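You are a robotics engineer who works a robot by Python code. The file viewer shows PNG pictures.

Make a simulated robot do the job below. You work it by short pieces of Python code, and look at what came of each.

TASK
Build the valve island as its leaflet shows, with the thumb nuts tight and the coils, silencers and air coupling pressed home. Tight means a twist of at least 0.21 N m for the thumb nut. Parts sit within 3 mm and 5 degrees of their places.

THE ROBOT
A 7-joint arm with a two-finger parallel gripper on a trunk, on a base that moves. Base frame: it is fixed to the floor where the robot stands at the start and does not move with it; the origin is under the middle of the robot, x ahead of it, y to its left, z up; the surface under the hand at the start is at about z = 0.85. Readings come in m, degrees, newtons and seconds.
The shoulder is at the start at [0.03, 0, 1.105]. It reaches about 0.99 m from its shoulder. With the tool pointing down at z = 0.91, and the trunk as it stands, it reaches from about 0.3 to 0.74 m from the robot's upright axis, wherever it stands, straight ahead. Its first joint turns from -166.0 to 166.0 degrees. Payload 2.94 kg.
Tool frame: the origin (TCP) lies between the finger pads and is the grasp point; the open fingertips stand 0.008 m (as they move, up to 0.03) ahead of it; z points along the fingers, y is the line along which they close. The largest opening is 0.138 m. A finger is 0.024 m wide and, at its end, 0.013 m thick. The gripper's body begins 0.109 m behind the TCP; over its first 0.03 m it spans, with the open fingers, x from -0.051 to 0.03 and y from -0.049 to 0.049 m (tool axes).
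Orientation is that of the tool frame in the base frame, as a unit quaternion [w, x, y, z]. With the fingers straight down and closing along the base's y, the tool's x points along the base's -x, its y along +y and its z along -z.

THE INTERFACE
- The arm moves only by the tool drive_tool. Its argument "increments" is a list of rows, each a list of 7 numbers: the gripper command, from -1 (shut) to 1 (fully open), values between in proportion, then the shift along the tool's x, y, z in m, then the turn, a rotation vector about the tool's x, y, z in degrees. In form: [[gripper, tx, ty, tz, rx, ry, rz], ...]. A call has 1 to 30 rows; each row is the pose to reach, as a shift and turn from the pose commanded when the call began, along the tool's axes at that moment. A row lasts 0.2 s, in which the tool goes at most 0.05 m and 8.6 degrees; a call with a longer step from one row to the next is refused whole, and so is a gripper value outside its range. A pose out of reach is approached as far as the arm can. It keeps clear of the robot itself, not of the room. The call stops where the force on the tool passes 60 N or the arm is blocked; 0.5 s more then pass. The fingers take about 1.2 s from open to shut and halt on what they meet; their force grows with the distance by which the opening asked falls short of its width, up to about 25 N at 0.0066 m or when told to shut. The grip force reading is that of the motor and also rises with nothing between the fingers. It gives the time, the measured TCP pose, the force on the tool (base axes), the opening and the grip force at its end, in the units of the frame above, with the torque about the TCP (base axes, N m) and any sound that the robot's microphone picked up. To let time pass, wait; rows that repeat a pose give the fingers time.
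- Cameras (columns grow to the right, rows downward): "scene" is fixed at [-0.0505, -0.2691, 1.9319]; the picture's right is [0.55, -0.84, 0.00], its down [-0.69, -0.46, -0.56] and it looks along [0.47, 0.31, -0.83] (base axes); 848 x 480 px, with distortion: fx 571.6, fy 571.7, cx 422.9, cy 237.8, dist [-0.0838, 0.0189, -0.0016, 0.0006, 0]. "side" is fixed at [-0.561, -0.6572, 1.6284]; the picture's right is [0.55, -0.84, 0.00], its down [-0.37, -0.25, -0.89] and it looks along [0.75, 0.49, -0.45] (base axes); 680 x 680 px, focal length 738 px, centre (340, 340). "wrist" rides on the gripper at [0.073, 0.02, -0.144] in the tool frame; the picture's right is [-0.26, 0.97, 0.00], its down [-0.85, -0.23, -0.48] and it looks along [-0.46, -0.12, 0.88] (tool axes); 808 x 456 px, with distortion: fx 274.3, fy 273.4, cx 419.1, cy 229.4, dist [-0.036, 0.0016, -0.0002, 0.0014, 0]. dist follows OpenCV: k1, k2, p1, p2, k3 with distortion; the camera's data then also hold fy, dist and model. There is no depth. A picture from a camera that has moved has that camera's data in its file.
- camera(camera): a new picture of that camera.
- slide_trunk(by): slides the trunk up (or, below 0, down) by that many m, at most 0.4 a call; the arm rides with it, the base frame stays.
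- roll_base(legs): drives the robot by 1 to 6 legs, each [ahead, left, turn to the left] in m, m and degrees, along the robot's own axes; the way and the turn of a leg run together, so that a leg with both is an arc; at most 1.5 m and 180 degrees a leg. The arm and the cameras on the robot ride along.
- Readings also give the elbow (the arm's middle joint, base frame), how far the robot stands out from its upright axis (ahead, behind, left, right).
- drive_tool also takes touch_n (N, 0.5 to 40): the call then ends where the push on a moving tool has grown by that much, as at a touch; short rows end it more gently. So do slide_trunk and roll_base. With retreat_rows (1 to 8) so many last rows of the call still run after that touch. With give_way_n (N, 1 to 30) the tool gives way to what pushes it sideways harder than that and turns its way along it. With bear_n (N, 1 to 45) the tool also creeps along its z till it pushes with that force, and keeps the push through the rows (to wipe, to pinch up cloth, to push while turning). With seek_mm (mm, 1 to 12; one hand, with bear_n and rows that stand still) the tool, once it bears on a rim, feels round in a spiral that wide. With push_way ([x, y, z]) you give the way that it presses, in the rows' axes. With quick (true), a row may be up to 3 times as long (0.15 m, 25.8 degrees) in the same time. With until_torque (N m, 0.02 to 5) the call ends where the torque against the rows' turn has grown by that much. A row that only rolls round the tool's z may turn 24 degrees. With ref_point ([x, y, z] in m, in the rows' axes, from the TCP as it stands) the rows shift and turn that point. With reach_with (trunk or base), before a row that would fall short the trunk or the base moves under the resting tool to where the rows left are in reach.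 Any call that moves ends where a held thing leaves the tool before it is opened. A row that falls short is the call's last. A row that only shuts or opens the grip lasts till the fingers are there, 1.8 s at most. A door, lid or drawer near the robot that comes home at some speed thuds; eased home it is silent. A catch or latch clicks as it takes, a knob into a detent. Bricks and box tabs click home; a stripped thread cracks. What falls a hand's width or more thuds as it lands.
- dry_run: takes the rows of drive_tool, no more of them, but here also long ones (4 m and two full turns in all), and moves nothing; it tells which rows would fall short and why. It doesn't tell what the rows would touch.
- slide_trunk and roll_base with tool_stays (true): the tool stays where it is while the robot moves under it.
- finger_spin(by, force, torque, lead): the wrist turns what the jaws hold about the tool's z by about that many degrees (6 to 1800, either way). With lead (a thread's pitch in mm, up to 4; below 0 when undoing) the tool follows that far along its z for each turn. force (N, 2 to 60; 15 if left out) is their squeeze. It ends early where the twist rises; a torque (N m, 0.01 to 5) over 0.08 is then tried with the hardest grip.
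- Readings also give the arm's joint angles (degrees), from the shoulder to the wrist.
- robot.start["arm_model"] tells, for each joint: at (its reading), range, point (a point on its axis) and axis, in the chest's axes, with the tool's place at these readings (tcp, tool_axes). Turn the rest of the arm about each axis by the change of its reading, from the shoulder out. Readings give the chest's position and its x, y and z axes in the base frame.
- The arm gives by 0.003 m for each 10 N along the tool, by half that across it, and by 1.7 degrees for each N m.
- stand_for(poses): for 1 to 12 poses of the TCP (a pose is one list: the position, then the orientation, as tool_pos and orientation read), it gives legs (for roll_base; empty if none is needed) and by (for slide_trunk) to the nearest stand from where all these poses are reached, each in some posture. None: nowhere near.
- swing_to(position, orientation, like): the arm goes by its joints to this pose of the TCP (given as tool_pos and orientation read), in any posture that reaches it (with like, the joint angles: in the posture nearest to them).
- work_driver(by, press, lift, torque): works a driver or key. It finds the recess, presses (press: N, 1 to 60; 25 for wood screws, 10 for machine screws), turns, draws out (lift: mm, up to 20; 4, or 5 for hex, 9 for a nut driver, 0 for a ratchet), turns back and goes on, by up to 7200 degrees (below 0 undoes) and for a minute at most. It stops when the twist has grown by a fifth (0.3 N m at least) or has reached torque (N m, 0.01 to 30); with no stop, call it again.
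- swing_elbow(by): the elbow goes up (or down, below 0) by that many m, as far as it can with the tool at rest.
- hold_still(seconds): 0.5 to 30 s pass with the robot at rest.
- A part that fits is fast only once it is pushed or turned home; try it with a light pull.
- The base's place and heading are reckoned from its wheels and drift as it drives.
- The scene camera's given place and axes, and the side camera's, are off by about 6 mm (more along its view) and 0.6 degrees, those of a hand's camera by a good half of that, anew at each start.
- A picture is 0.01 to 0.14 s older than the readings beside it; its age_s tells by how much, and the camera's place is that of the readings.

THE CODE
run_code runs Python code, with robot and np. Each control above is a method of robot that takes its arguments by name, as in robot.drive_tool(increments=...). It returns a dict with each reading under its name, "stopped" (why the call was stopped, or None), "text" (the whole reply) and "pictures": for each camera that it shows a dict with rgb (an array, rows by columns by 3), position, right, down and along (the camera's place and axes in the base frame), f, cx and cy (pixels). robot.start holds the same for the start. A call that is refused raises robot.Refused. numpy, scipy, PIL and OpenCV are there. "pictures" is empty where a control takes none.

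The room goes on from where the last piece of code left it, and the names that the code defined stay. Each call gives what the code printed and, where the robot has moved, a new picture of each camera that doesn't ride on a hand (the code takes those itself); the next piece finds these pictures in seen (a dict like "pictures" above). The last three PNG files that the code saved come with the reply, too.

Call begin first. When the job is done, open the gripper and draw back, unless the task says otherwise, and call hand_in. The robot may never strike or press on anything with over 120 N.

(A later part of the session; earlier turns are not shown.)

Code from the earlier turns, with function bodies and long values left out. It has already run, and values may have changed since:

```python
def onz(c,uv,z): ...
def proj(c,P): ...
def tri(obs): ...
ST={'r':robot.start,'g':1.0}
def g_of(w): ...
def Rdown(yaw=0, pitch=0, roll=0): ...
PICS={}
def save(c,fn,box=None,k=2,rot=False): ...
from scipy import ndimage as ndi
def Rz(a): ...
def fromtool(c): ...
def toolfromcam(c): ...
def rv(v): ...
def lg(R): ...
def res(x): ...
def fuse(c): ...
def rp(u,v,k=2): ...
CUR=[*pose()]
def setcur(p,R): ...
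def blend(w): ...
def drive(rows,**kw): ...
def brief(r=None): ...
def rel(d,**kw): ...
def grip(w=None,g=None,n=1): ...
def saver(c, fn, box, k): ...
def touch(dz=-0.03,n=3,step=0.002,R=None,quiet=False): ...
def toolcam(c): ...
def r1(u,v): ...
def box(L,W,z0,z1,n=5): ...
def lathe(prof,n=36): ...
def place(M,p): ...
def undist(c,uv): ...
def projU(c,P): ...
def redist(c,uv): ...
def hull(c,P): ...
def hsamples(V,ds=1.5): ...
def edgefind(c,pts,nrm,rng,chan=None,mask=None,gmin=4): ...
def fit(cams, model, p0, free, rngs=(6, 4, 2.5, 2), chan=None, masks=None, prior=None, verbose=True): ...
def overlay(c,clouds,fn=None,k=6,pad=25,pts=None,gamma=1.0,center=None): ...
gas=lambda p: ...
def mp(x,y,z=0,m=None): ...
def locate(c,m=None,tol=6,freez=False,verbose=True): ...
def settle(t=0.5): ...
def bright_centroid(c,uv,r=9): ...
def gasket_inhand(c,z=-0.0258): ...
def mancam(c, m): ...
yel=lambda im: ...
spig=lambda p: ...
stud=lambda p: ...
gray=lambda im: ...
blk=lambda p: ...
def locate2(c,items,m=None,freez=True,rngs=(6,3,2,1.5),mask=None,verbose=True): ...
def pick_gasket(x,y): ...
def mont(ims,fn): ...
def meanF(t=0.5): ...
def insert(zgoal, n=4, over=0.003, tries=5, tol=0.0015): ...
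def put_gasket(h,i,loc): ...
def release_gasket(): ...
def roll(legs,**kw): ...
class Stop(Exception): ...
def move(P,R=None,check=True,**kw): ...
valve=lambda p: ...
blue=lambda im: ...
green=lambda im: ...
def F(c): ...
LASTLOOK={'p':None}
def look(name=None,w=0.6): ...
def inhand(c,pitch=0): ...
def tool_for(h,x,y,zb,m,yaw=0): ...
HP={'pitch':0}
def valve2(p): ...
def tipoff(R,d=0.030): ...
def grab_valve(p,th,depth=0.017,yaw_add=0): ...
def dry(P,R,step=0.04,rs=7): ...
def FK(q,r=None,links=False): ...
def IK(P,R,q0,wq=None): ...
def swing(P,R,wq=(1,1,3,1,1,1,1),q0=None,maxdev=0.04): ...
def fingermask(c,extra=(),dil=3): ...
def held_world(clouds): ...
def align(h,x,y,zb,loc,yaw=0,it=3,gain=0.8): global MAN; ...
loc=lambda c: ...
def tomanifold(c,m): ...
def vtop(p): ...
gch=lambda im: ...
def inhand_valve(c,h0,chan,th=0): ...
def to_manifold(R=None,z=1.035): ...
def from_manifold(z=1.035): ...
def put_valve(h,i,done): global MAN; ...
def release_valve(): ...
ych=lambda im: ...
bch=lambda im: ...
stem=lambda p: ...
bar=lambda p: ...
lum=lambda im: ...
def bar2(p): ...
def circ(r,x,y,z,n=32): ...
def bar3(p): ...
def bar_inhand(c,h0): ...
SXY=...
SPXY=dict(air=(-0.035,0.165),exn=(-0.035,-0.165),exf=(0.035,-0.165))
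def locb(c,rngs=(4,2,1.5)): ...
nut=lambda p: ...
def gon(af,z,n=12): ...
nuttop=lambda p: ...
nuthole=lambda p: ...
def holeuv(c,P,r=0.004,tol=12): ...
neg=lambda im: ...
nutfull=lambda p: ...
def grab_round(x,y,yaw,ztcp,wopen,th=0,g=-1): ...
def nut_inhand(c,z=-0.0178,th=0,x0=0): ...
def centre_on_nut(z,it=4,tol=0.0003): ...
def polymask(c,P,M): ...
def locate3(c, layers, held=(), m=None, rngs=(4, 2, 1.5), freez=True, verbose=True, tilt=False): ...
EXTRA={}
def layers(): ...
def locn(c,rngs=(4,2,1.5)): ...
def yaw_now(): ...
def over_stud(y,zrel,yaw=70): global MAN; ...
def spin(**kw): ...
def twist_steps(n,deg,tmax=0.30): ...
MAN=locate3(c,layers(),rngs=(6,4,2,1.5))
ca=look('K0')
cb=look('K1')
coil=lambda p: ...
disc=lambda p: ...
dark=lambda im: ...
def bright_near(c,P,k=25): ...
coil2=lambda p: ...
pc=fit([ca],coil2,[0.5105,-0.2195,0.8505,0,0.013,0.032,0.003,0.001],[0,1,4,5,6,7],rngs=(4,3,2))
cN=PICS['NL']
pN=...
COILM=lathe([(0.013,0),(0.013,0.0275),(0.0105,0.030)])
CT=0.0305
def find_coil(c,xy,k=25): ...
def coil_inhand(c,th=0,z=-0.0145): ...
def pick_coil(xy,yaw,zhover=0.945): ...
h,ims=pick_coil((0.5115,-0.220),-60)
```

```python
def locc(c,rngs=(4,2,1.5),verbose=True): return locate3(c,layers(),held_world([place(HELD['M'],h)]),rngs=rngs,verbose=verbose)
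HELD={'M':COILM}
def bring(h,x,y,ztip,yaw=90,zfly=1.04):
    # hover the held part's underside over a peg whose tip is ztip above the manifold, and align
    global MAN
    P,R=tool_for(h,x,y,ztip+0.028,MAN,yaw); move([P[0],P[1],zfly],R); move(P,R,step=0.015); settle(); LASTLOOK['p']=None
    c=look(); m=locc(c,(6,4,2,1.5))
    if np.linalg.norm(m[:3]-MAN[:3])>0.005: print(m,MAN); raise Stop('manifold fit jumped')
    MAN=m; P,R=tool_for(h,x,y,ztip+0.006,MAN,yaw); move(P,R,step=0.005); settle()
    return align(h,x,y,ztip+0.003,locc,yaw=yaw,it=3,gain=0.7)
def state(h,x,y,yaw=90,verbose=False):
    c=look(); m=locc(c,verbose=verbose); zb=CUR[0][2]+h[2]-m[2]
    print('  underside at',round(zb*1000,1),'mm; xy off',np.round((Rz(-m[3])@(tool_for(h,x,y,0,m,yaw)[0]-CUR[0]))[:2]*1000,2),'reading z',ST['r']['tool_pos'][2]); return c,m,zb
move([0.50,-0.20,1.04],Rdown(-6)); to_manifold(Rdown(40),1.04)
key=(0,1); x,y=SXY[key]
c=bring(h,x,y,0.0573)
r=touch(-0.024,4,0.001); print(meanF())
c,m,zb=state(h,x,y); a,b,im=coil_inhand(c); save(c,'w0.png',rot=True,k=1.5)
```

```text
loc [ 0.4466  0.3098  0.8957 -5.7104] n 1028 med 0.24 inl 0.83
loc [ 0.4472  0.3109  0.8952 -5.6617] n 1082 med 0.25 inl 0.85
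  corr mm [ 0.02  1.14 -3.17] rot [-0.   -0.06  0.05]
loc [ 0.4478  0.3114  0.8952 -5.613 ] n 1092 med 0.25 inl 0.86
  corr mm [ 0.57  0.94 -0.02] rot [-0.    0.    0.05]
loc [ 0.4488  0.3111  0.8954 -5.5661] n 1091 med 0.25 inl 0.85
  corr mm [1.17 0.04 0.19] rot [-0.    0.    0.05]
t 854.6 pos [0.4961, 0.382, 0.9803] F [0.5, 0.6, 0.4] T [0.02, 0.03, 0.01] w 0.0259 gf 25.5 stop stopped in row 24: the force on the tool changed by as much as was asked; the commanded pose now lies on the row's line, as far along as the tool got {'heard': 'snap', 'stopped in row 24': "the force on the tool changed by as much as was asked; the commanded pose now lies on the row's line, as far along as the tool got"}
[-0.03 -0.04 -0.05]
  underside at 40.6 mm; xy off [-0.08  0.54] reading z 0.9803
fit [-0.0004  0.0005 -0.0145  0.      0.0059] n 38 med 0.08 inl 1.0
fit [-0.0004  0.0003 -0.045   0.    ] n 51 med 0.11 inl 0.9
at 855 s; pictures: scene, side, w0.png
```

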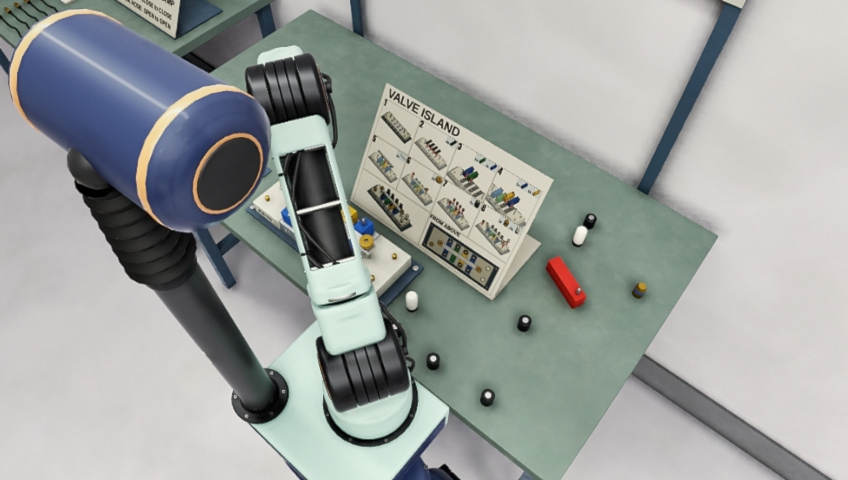

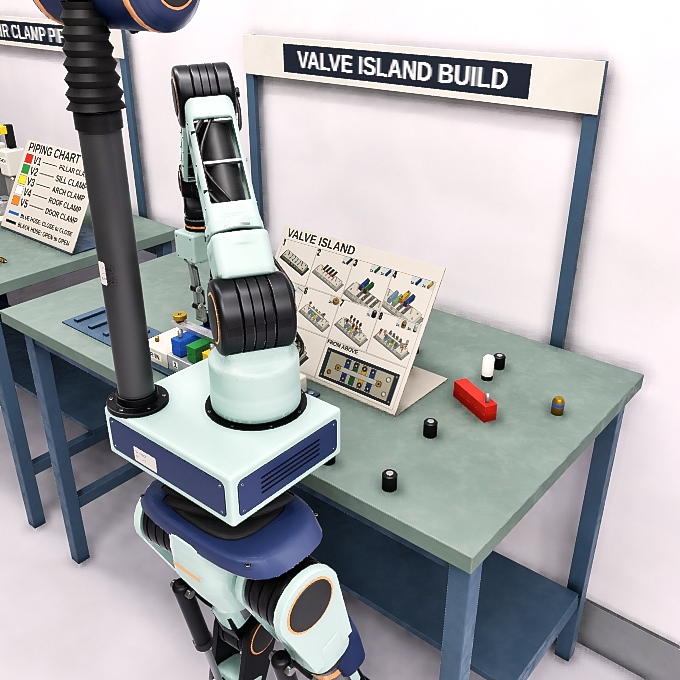

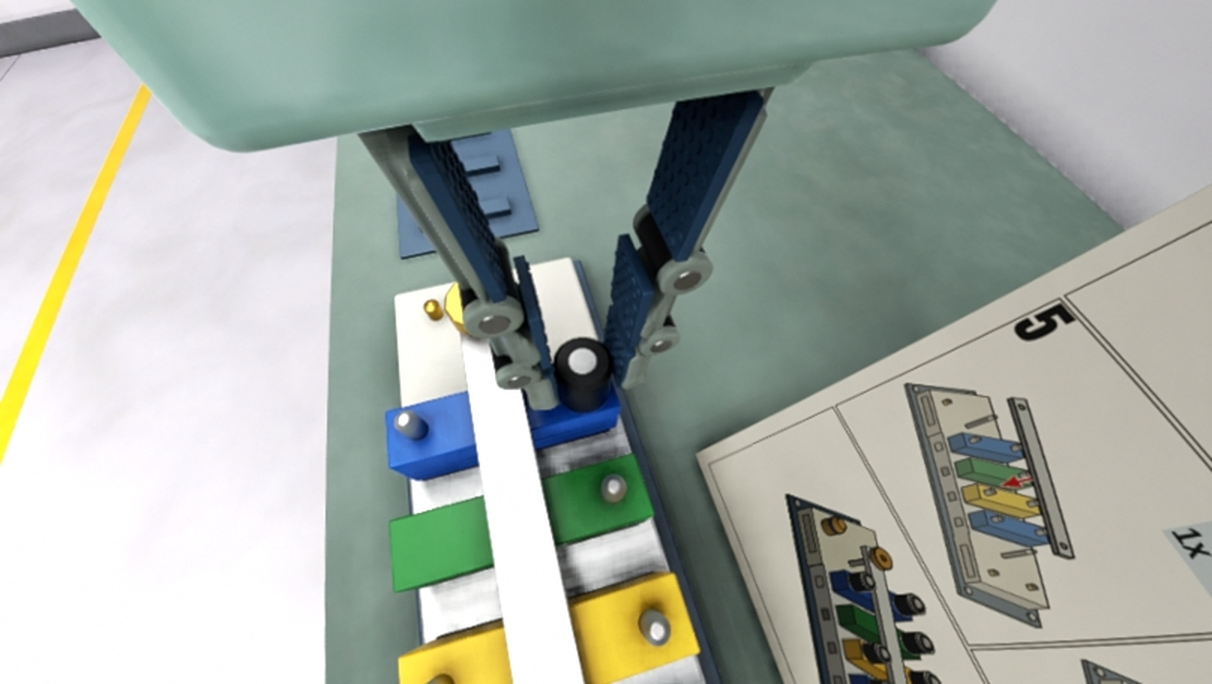

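```python
def press_and_pull(n=15,pull=3.0):
    z0=ST['r']['tool_pos'][2]
    r=touch(-0.010,n,0.0007,quiet=True); print('  press: stopped',bool(r['stopped']),'dz',round((r['tool_pos'][2]-z0)*1000,1),r.get('heard'))
    z1=r['tool_pos'][2]; settle()
    r=touch(0.004,pull,0.0004,quiet=True); F_=meanF(); print('  pull: stopped',bool(r['stopped']),'dz',round((ST['r']['tool_pos'][2]-z1)*1000,1),'F',F_,r.get('heard'))
    return bool(r['stopped']) or F_[2]<-2
ok=press_and_pull(); c,m,zb=state(h,x,y); a,b,im=coil_inhand(c)
```

```text
press: stopped True dz 0.0 None
  pull: stopped True dz 0.0 F [-0.94 -0.28 -0.45] None
  underside at 40.5 mm; xy off [-0.12  0.5 ] reading z 0.9803
fit [ 0.0005  0.0042 -0.0145  0.      0.0068] n 31 med 0.49 inl 0.61
fit [-0.0004  0.0004 -0.045   0.    ] n 52 med 0.17 inl 0.9
at 860 s; pictures: scene, side
```

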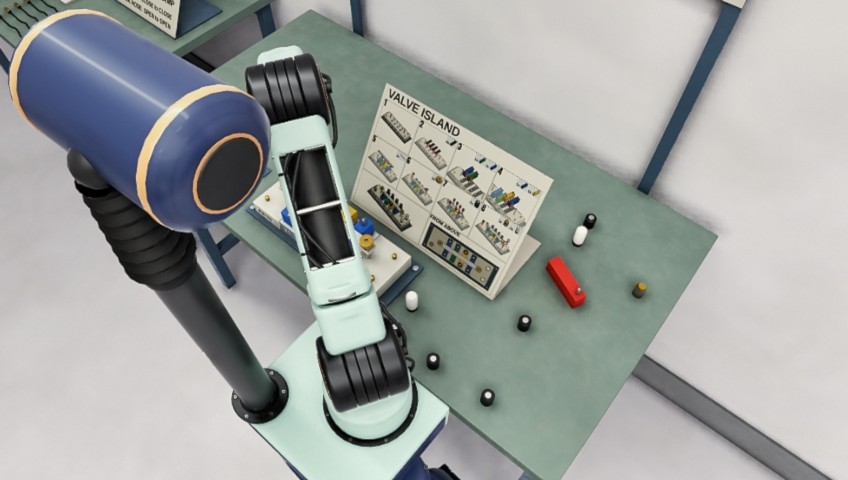

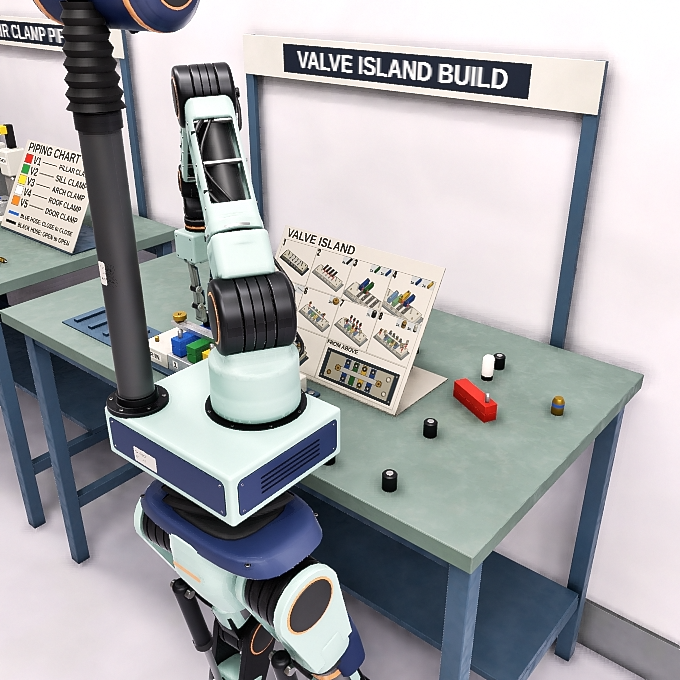

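```python
def coil_inhand(c,th=0,z=-0.0145):
    ci=inhand(c,th)
    b=fit([ci],lambda p:[place(COILM,p)],[0,0,z-CT,0],[0,1],chan=dark,rngs=(6,3,2),masks=[fingermask(c,dil=1)],verbose=False)
    a=fit([ci],disc,[b[0],b[1],z,0,0.006],[0,1,4],chan=lum,rngs=(3,2),verbose=False)
    print('  coil in hand: disc',a[[0,1,4]]*1000,'body',b[:2]*1000)
    if np.linalg.norm(a[:2]-b[:2])>0.0012: raise Stop('disc and body disagree')
    return a,b,overlay(ci,disc(a)+[place(COILM,[a[0],a[1],z-CT,0])],k=7,pad=14,gamma=0.6)
def release_part(key,M,x,y,z,w=0.035):
    grip(w); EXTRA[key]=place(M,[x,y,z,0])
    r=touch(0.03,3,0.004,quiet=True)
    if r['stopped']: brief(r); raise Stop('touch on the way up')
    move([*CUR[0][:2],1.045])
def seat(h,x,y,ztip,zseat,yaw=90):
    r=touch(-(ztip+0.003-zseat)-0.004,4,0.001,quiet=True); heard=r.get('heard'); F_=meanF(); print('  down: stopped',bool(r['stopped']),'heard',heard,'F',F_)
    c,m,zb=state(h,x,y,yaw)
    for i in range(3):
        if zb<zseat+0.0035: break
        if zb>ztip-0.002: raise Stop('sitting on the tip')
        rel([*np.clip(F_[:2]*0.00025,-0.0008,0.0008),0],step=0.001)
        r=touch(-(zb-zseat)-0.004,7,0.001,quiet=True); heard=heard or r.get('heard'); F_=meanF(); print('  again: heard',r.get('heard'),'F',F_)
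        c,m,zb=state(h,x,y,yaw)
    if zb>=zseat+0.0035: raise Stop('not down')
    ok=press_and_pull(); c,m,zb=state(h,x,y,yaw); print('  held fast:',ok,'heard',heard)
    if not ok: raise Stop('does not hold')
    return c
def fit_coil(h,key):
    x,y=SXY[key]; HELD['M']=COILM
    bring(h,x,y,0.0573); c=seat(h,x,y,0.0573,0.039)
    im=overlay(c,[place(COILM,[*mp(x,y,0.039),0])],k=3,pad=70,gamma=0.7)
    release_part(key,COILM,x,y,0.039); return im
release_part(key,COILM,x,y,0.039)
from_manifold(1.045)
h,ims=pick_coil((0.4985,-0.160),-6)
to_manifold(Rdown(40),1.045)
ims.append(fit_coil(h,(1,1))); mont(ims,'w0.png')
```

```text
t 863.9 pos [0.4941, 0.3797, 1.0462] F [-1.1, -0.6, -0.9] T [0.04, 0.01, 0.04] w 0.0353 gf 0.0 stop None {'mean force': [-0.03, 0.06, -0.32]}
   reading-cmd mm [-1.8 -2.8  1.2] deg [ 0.03 -0.05 -0.02]
coil at [ 0.5005 -0.1602  0.881   0.      0.0061]
  coil in hand: disc [-0.2857  0.3901  6.0667] body [-0.1579  0.3786]
t 878.2 pos [0.5009, -0.1609, 0.8961] F [0.3, -1.5, 0.2] T [0.0, -0.02, 0.02] w 0.026 gf 25.1 stop None {'mean force': [0.18, 0.15, -0.1]}
  coil in hand: disc [-0.3291  0.4094  6.0723] body [-0.2602  0.5672]
loc [ 0.4468  0.3105  0.8944 -5.7644] n 1102 med 0.27 inl 0.86
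loc [ 0.4465  0.3106  0.8949 -5.9033] n 1115 med 0.28 inl 0.87
  corr mm [-1.38 -0.41 -2.51] rot [ 0.05  0.07 -0.23]
loc [ 0.4462  0.3102  0.8945 -5.8178] n 1120 med 0.27 inl 0.86
  corr mm [-0.73 -0.38 -0.33] rot [ 0.   -0.    0.09]
loc [ 0.4461  0.3103  0.8947 -5.7278] n 1119 med 0.26 inl 0.86
  corr mm [-0.31  0.07  0.15] rot [ 0.   -0.    0.09]
  down: stopped True heard snap F [-1.2  -1.17 -1.89]
  underside at 41.1 mm; xy off [0.5 0.6] reading z 0.98
  press: stopped True dz 0.0 None
  pull: stopped True dz 0.0 F [-1.02 -2.49 -0.34] None
  underside at 40.8 mm; xy off [0.39 0.3 ] reading z 0.98
  held fast: True heard snap
at 906 s; pictures: scene, side, w0.png
```

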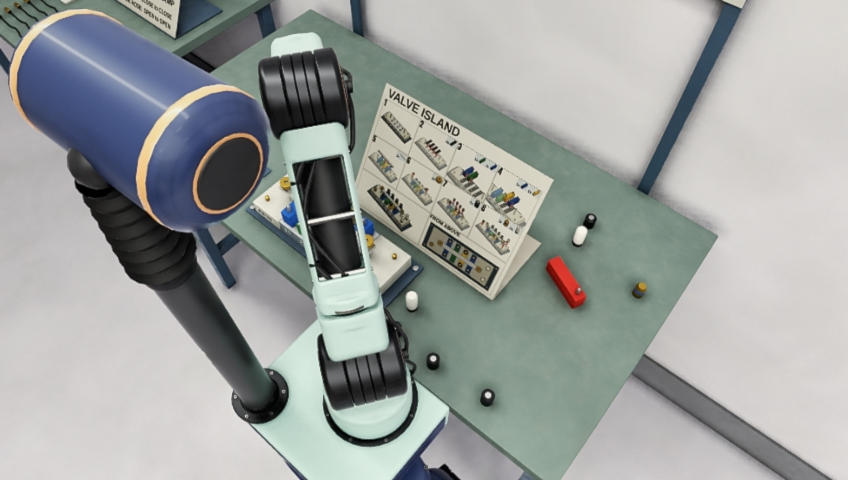

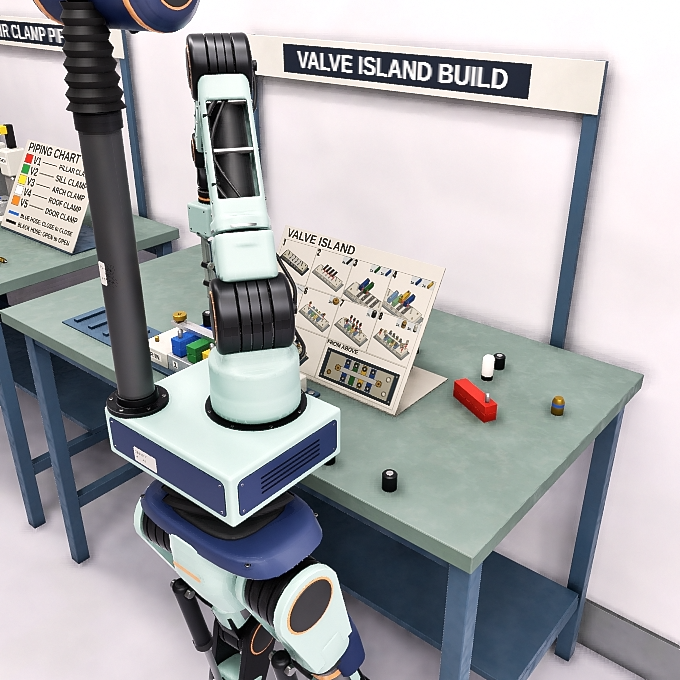

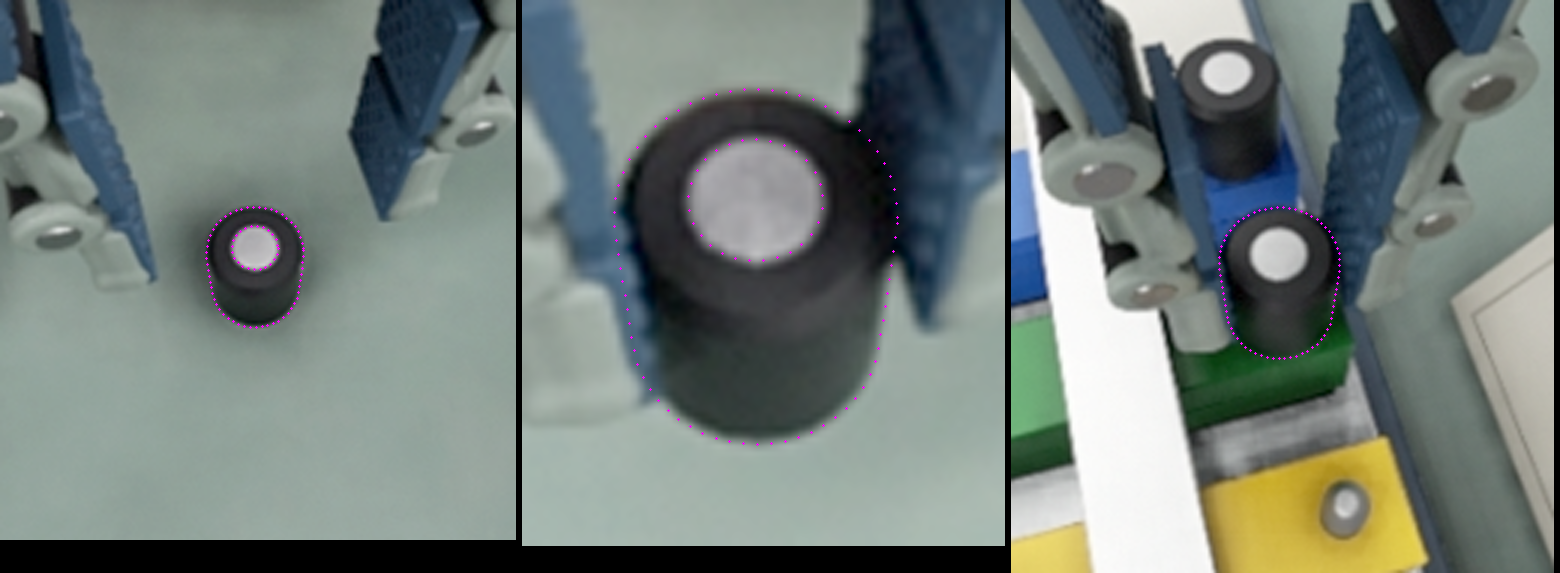

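```python
print(list(EXTRA), CUR[0], MAN[:4]); brief(settle())
from_manifold(1.045)
move([0.70,-0.22,1.02],Rdown(-6),g=g_of(0.05))
h,ims=pick_coil((0.816,-0.163),-6)
move([0.70,-0.23,1.03]); to_manifold(Rdown(40),1.045)
ims.append(fit_coil(h,(2,1))); mont(ims,'w0.png')
```

```text
['nutR', 'nutL', (0, 1), (1, 1)] [0.4889 0.3313 1.045 ] [ 0.4461  0.3103  0.8947 -5.7278]
t 906.7 pos [0.4901, 0.3316, 1.0474] F [-0.4, 0.3, 0.1] T [0.02, -0.02, -0.01] w 0.0348 gf 0.0 stop None {'mean force': [-0.19, -0.3, 0.37]}
t 906.9 pos [0.4901, 0.3316, 1.0473] F [-0.6, 0.4, 0.5] T [0.0, 0.0, 0.01] w 0.0348 gf 0.1 stop None {'mean force': [-0.04, 0.01, -0.28]}
   reading-cmd mm [1.2 0.3 2.3] deg [-0.12 -0.02 -0.06]
coil at [ 0.8163 -0.1627  0.881   0.      0.0061]
  coil in hand: disc [-0.9955  0.2425  6.0871] body [-0.7387  0.2109]
t 923.1 pos [0.8161, -0.1625, 0.8957] F [-0.4, -0.4, 0.3] T [0.0, 0.01, 0.0] w 0.026 gf 24.5 stop None {'mean force': [0.29, -0.44, -0.19]}
  coil in hand: disc [-0.4767  0.4259  6.1028] body [-0.3529  0.4871]
loc [ 0.4475  0.3099  0.8964 -5.6673] n 846 med 0.39 inl 0.77
loc [ 0.4475  0.3103  0.8958 -5.681 ] n 873 med 0.4 inl 0.77
  corr mm [ 0.16  0.8  -4.3 ] rot [-0.2  -0.01  0.03]
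loc [ 0.448   0.3104  0.8964 -5.7364] n 883 med 0.35 inl 0.72
  corr mm [0.5  0.31 0.57] rot [-0.    0.   -0.06]
loc [ 0.4476  0.31    0.8965 -5.6894] n 887 med 0.44 inl 0.78
  corr mm [-0.27 -0.28  0.16] rot [ 0.   -0.    0.05]
  down: stopped True heard snap F [ 0.02 -0.38 -0.27]
  underside at 40.4 mm; xy off [0.26 0.57] reading z 0.9811
  press: stopped True dz 0.0 None
  pull: stopped True dz 0.0 F [-0.38  0.4  -0.13] None
  underside at 40.3 mm; xy off [0.2  0.44] reading z 0.9811
  held fast: True heard snap
at 955 s; pictures: scene, side, w0.png
```

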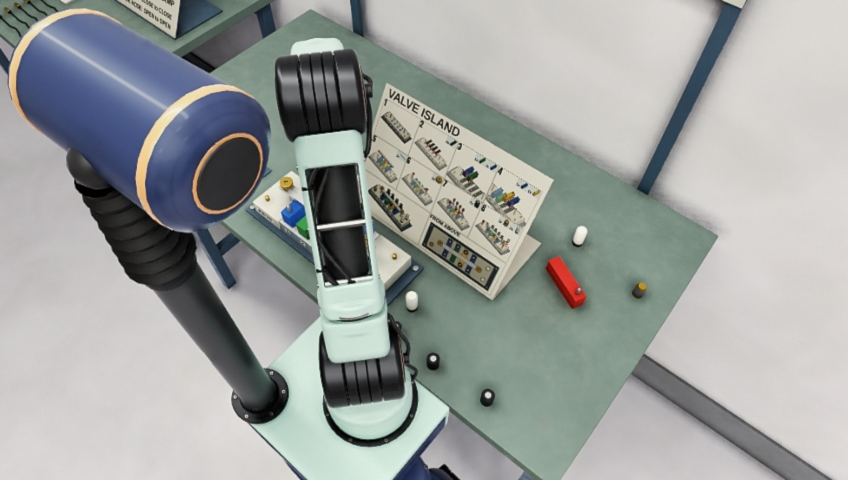

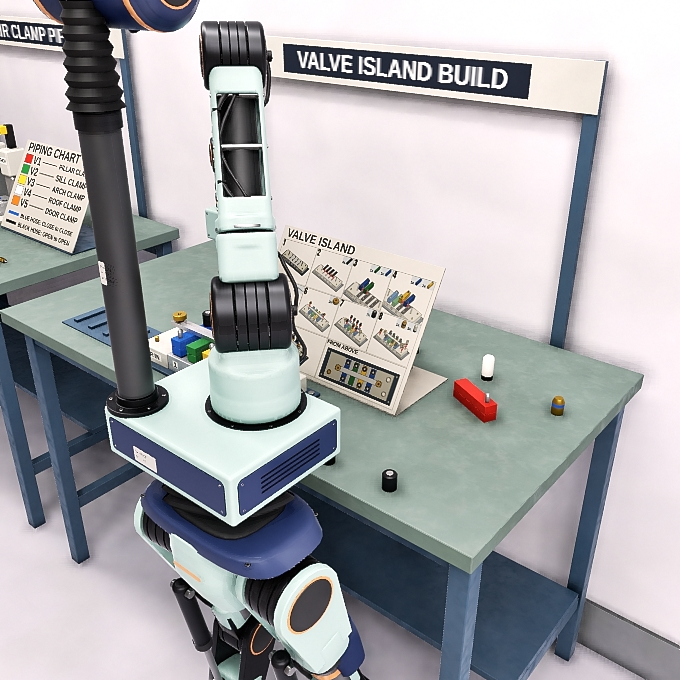

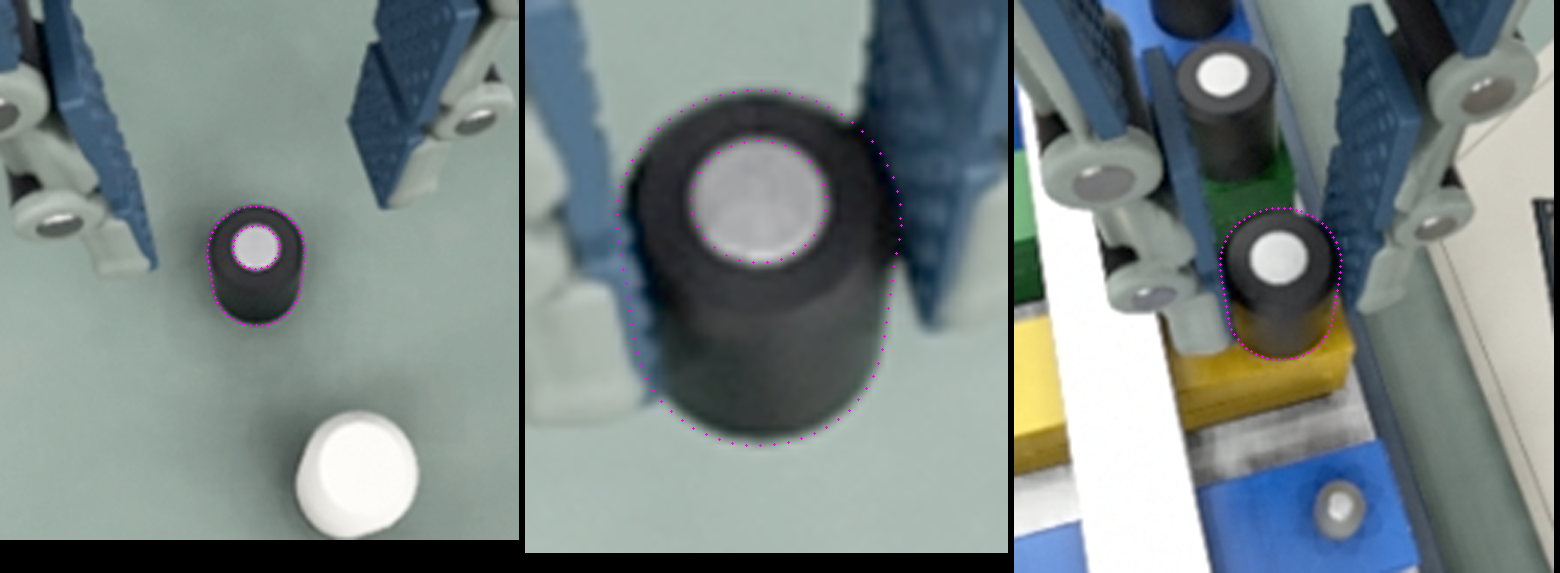

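```python
from PIL import Image
c=robot.camera(camera='scene')['pictures']['scene']; Image.fromarray(c['rgb']).resize((1696,960),Image.LANCZOS).save('s0.png')
c=robot.camera(camera='side')['pictures']['side']; Image.fromarray(c['rgb']).resize((1360,1360),Image.LANCZOS).save('s1.png')
print(CUR,MAN,h,HP,SXY,SPXY,EXTRA.keys())
```

```text
[array([0.4852, 0.2808, 1.045 ]), array([[-0.0982, -0.9952, -0.0017],
       [-0.9952,  0.0982, -0.0039],
       [ 0.004 ,  0.0014, -1.    ]])] [ 0.4476  0.31    0.8965 -5.6894  0.05    0.014 ] [-0.0005  0.0004 -0.045   0.    ] {'pitch': 0} {(0, -1): array([-0.0395,  0.0752]), (0, 1): array([0.0405, 0.0754]), (1, 1): array([0.0402, 0.0251]), (2, -1): array([-0.0397, -0.0255]), (2, 1): array([ 0.0403, -0.0253]), (3, -1): array([-0.04  , -0.0755]), (3, 1): array([ 0.04  , -0.0753])} {'air': (-0.035, 0.165), 'exn': (-0.035, -0.165), 'exf': (0.035, -0.165)} dict_keys(['nutR', 'nutL', (0, 1), (1, 1), (2, 1)])
at 955 s; pictures: s0.png, s1.png
```

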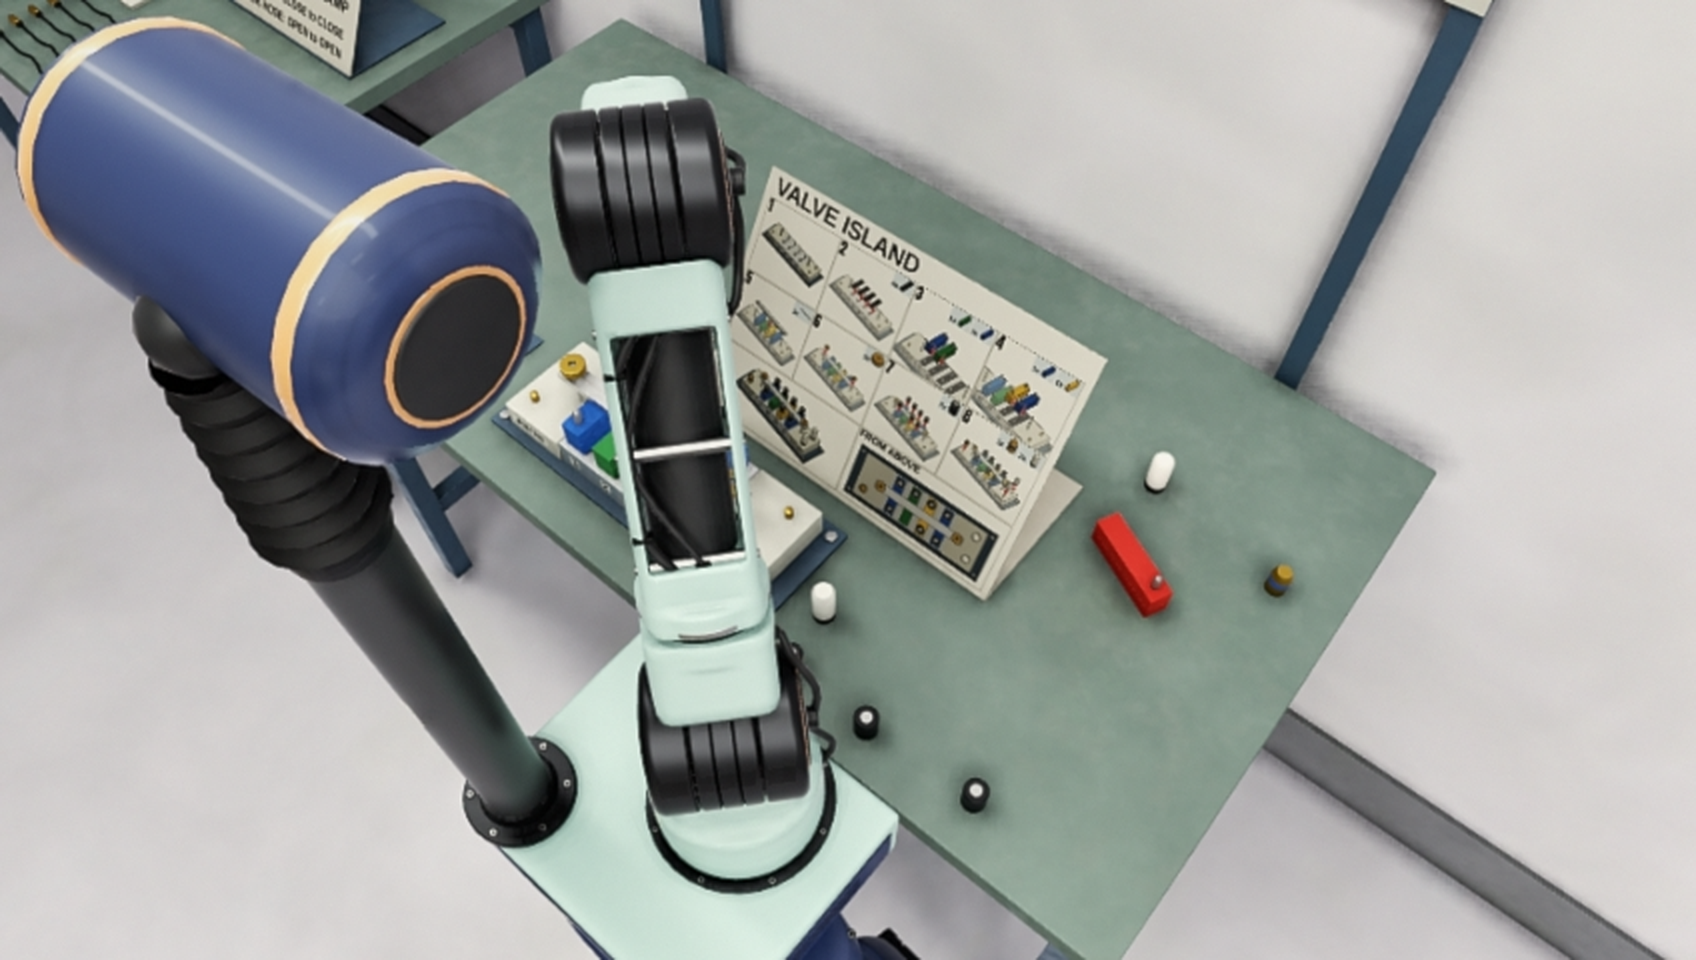

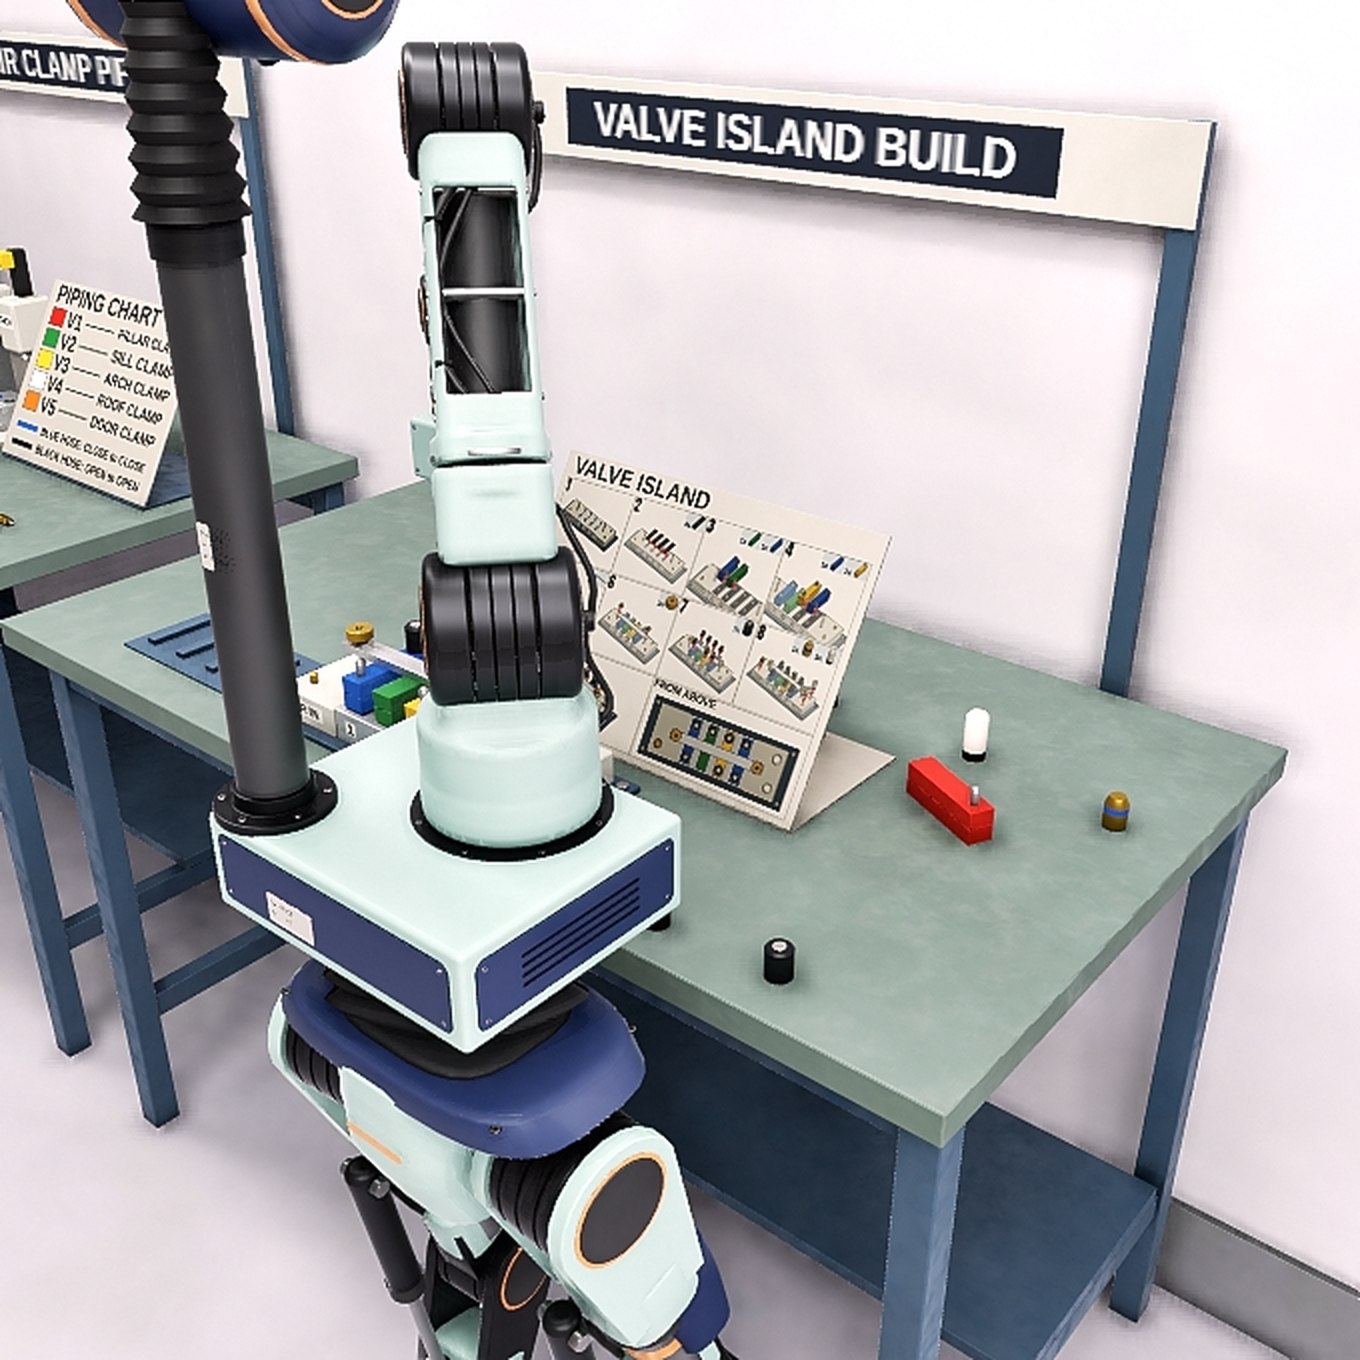

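```python
from_manifold(1.045)
move([0.62,-0.26,1.06],Rdown(40)); move([0.78,-0.22,1.06],Rdown(84)); settle(); LASTLOOK['p']=None
c=look('B1'); save(c,'w0.png',rot=True); brief(); print(ST['r']['joint angles'],ST['r']['elbow'])
```

```text
t 954.9 pos [0.4848, 0.2818, 1.0451] F [0.3, 1.0, 0.0] T [-0.03, -0.02, -0.01] w 0.0348 gf 0.1 stop None {'mean force': [0.61, 0.75, -0.39]}
   reading-cmd mm [-0.4  1.   0.1] deg [-0.34  0.01  0.05]
t 965.1 pos [0.7791, -0.2195, 1.0608] F [-0.1, -0.6, -0.4] T [-0.02, -0.01, -0.04] w 0.0348 gf 0.1 stop None {'mean force': [0.02, -0.12, -0.17]}
[5.6, 52.2, -9.4, 54.4, 7.7, 73.6, -103.3] [0.4519, -0.1096, 1.3959]
at 965 s; pictures: scene, side, w0.png
```

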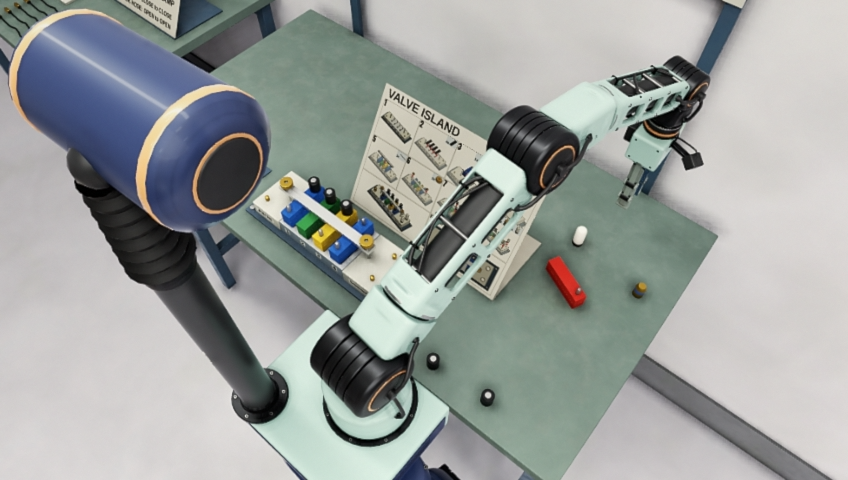

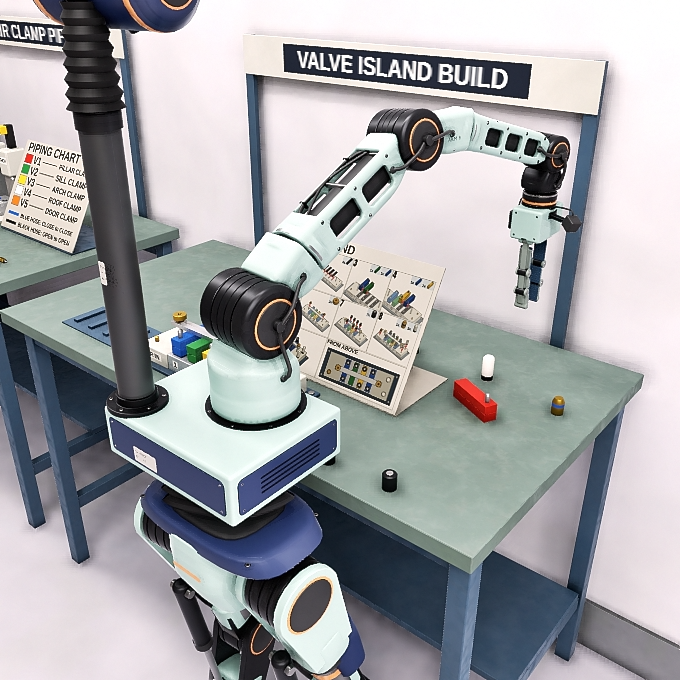

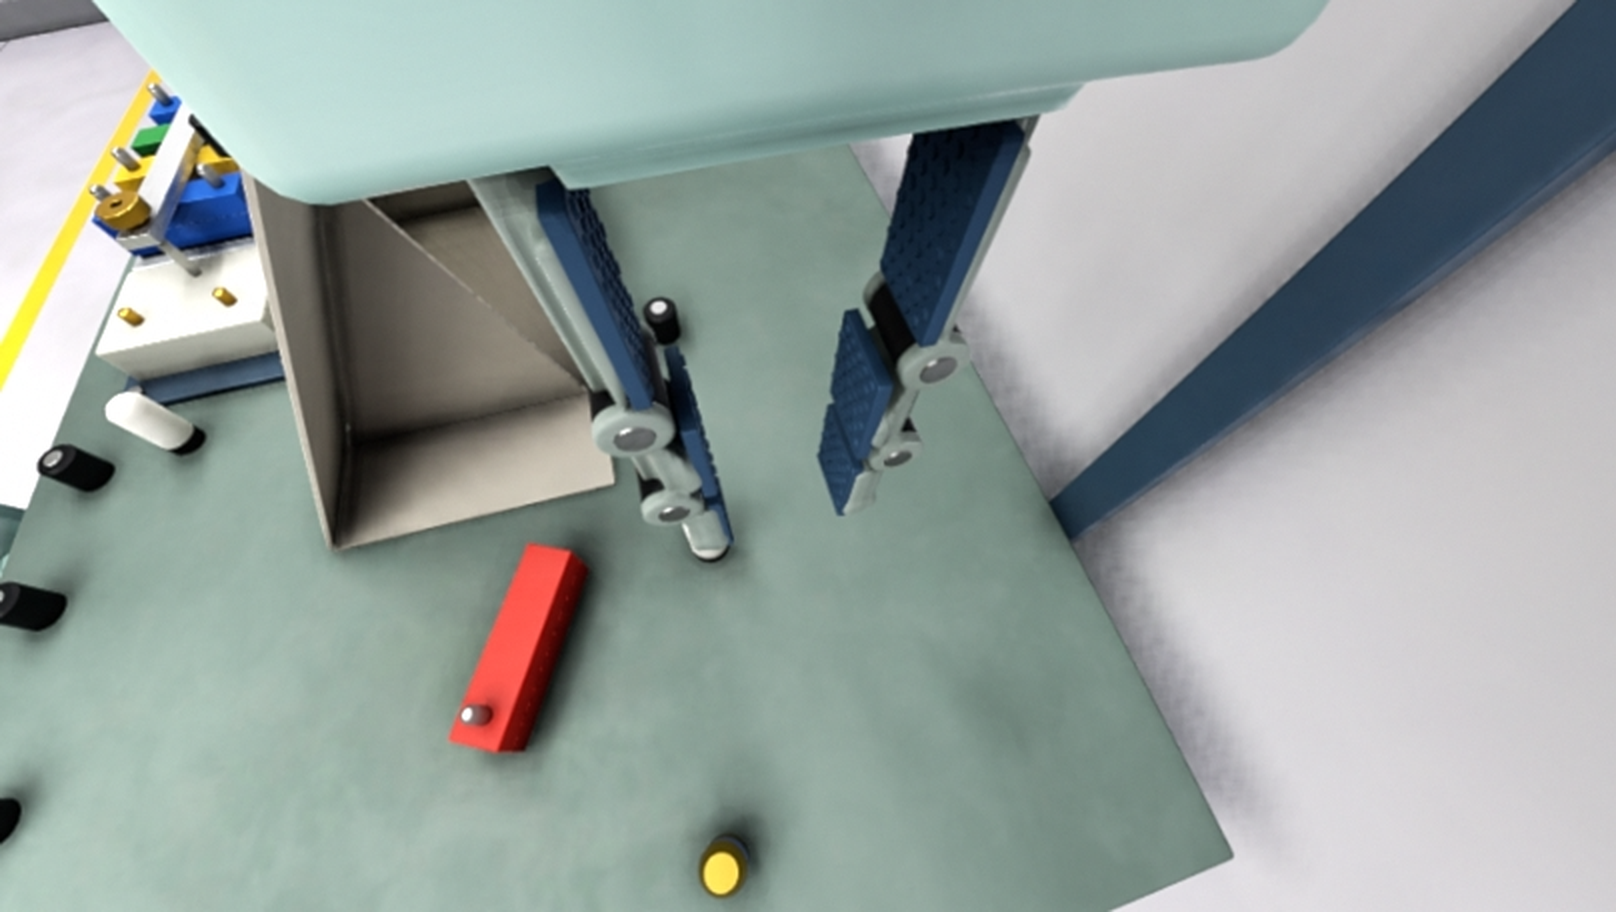

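```python
c=PICS['B1']
print('coil',onz(c,rp(660,308),0.8805))
for n,uv in dict(foot_r=(613,484),front_r=(333,548),rib=(588,392),back1=(1231,855),back2=(1070,540),back3=(850,145),coup=(721,872)).items(): print(n,onz(c,rp(*uv),0.8505))
sc,sd=seen['scene'],seen['side']
print('top right',tri([(sc,(1107/2-.25,358/2-.25)),(sd,(891/2-.25,537/2-.25))]))
print('top left',tri([(sc,(774/2-.25,166/2-.25)),(sd,(570/2-.25,451/2-.25))]))
print('foot r',tri([(sc,(1082/2-.25,489/2-.25)),(sd,(895/2-.25,759/2-.25))]))
print('front r',tri([(sc,(985/2-.25,600/2-.25)),(sd,(792/2-.25,831/2-.25))]))
save(sd,'s1.png',box=(440,100,640,340),k=5)
```

```text
coil [0.7761 0.0246 0.8805]
foot_r [ 0.7033 -0.0949  0.8505]
front_r [ 0.5131 -0.0735  0.8505]
rib [ 0.703  -0.0101  0.8505]
back1 [ 0.9607 -0.4325  0.8505]
back2 [ 0.9821 -0.2477  0.8505]
back3 [1.0285 0.2074 0.8505]
coup [ 0.7034 -0.3356  0.8505]
top right (array([ 0.646 , -0.1026,  1.1224]), [array([ 1.4, -0.1]), array([-1.3,  0.3])])
top left (array([0.686 , 0.3048, 1.1255]), [array([-0.3,  0. ]), array([ 0.3, -0. ])])
foot r (array([ 0.6778, -0.1096,  0.8672]), [array([ 1.2, -0.1]), array([-1.3,  0.2])])
front r (array([ 0.4973, -0.0876,  0.8673]), [array([ 1.6, -0.1]), array([-1.7,  0.2])])
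at 965 s; pictures: s1.png
```

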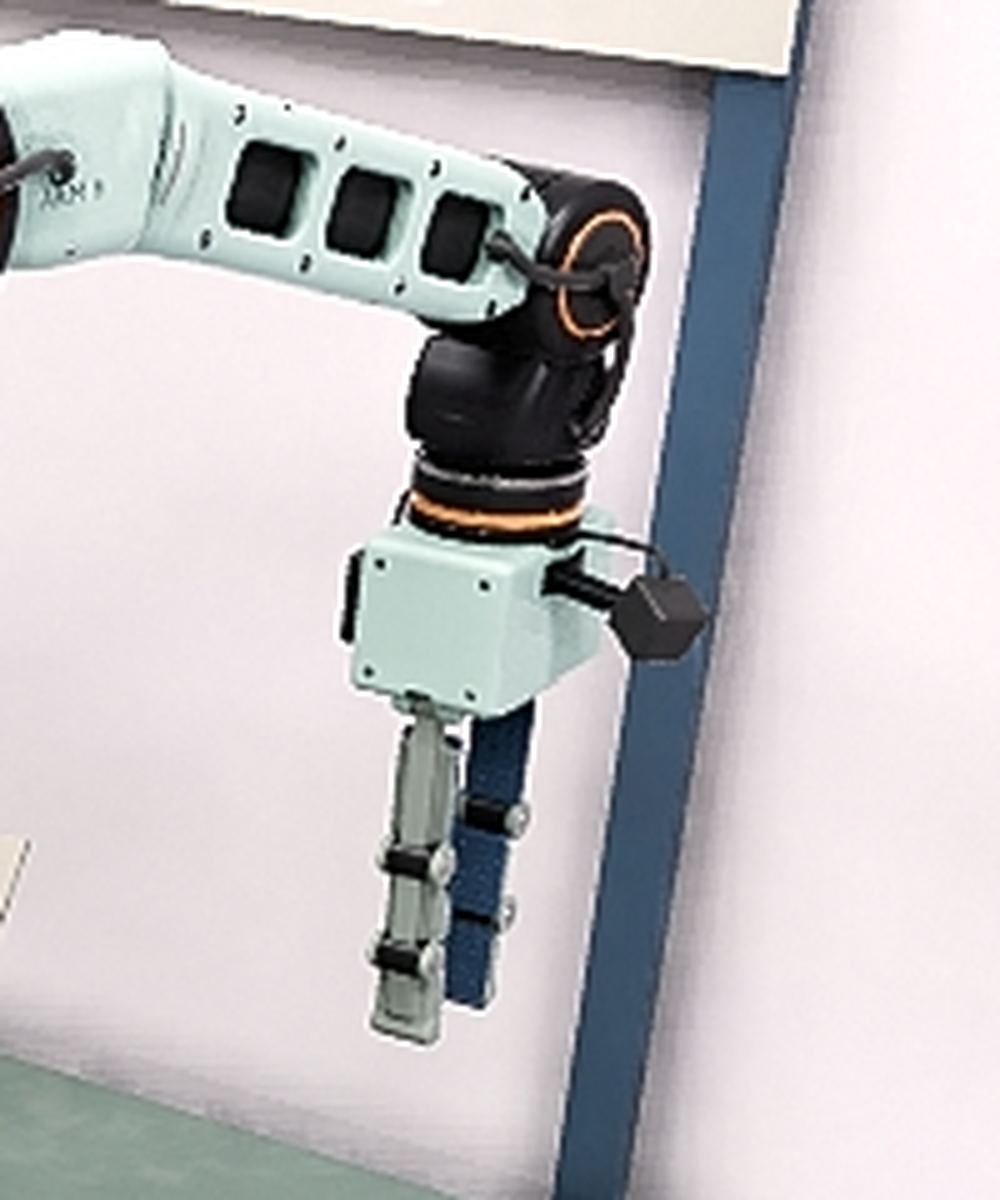

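```python
grip(0.05)
move([0.785,-0.10,1.02]); move([0.778,0.0246,0.99],step=0.02); settle(); brief()
q=np.array(ST['r']['joint angles']); qt,e=IK(np.array([0.776,0.0246,0.8955]),CUR[1],q); print(qt,e); print(FK(qt,links=True)[2])
LASTLOOK['p']=None; c=look('B2'); save(c,'w0.png',rot=True)
```

```text
t 969.1 pos [0.7784, 0.0259, 0.9903] F [-0.4, 0.5, 0.0] T [-0.01, 0.03, -0.02] w 0.0501 gf 0.0 stop None {'mean force': [0.57, -0.29, 0.09]}
[-17.2224  60.2125  -9.171   67.6165   9.7539  52.6644 -83.1935] 0.000319697393703461
[[ 0.1515 -0.0435  1.0622]
 [ 0.1515 -0.0435  1.2022]
 [ 0.2434 -0.0251  1.2558]
 [ 0.4755  0.0159  1.3517]
 [ 0.585   0.0231  1.3111]
 [ 0.7748  0.0254  1.1675]
 [ 0.7751  0.0252  1.0975]]
at 969 s; pictures: scene, side, w0.png
```

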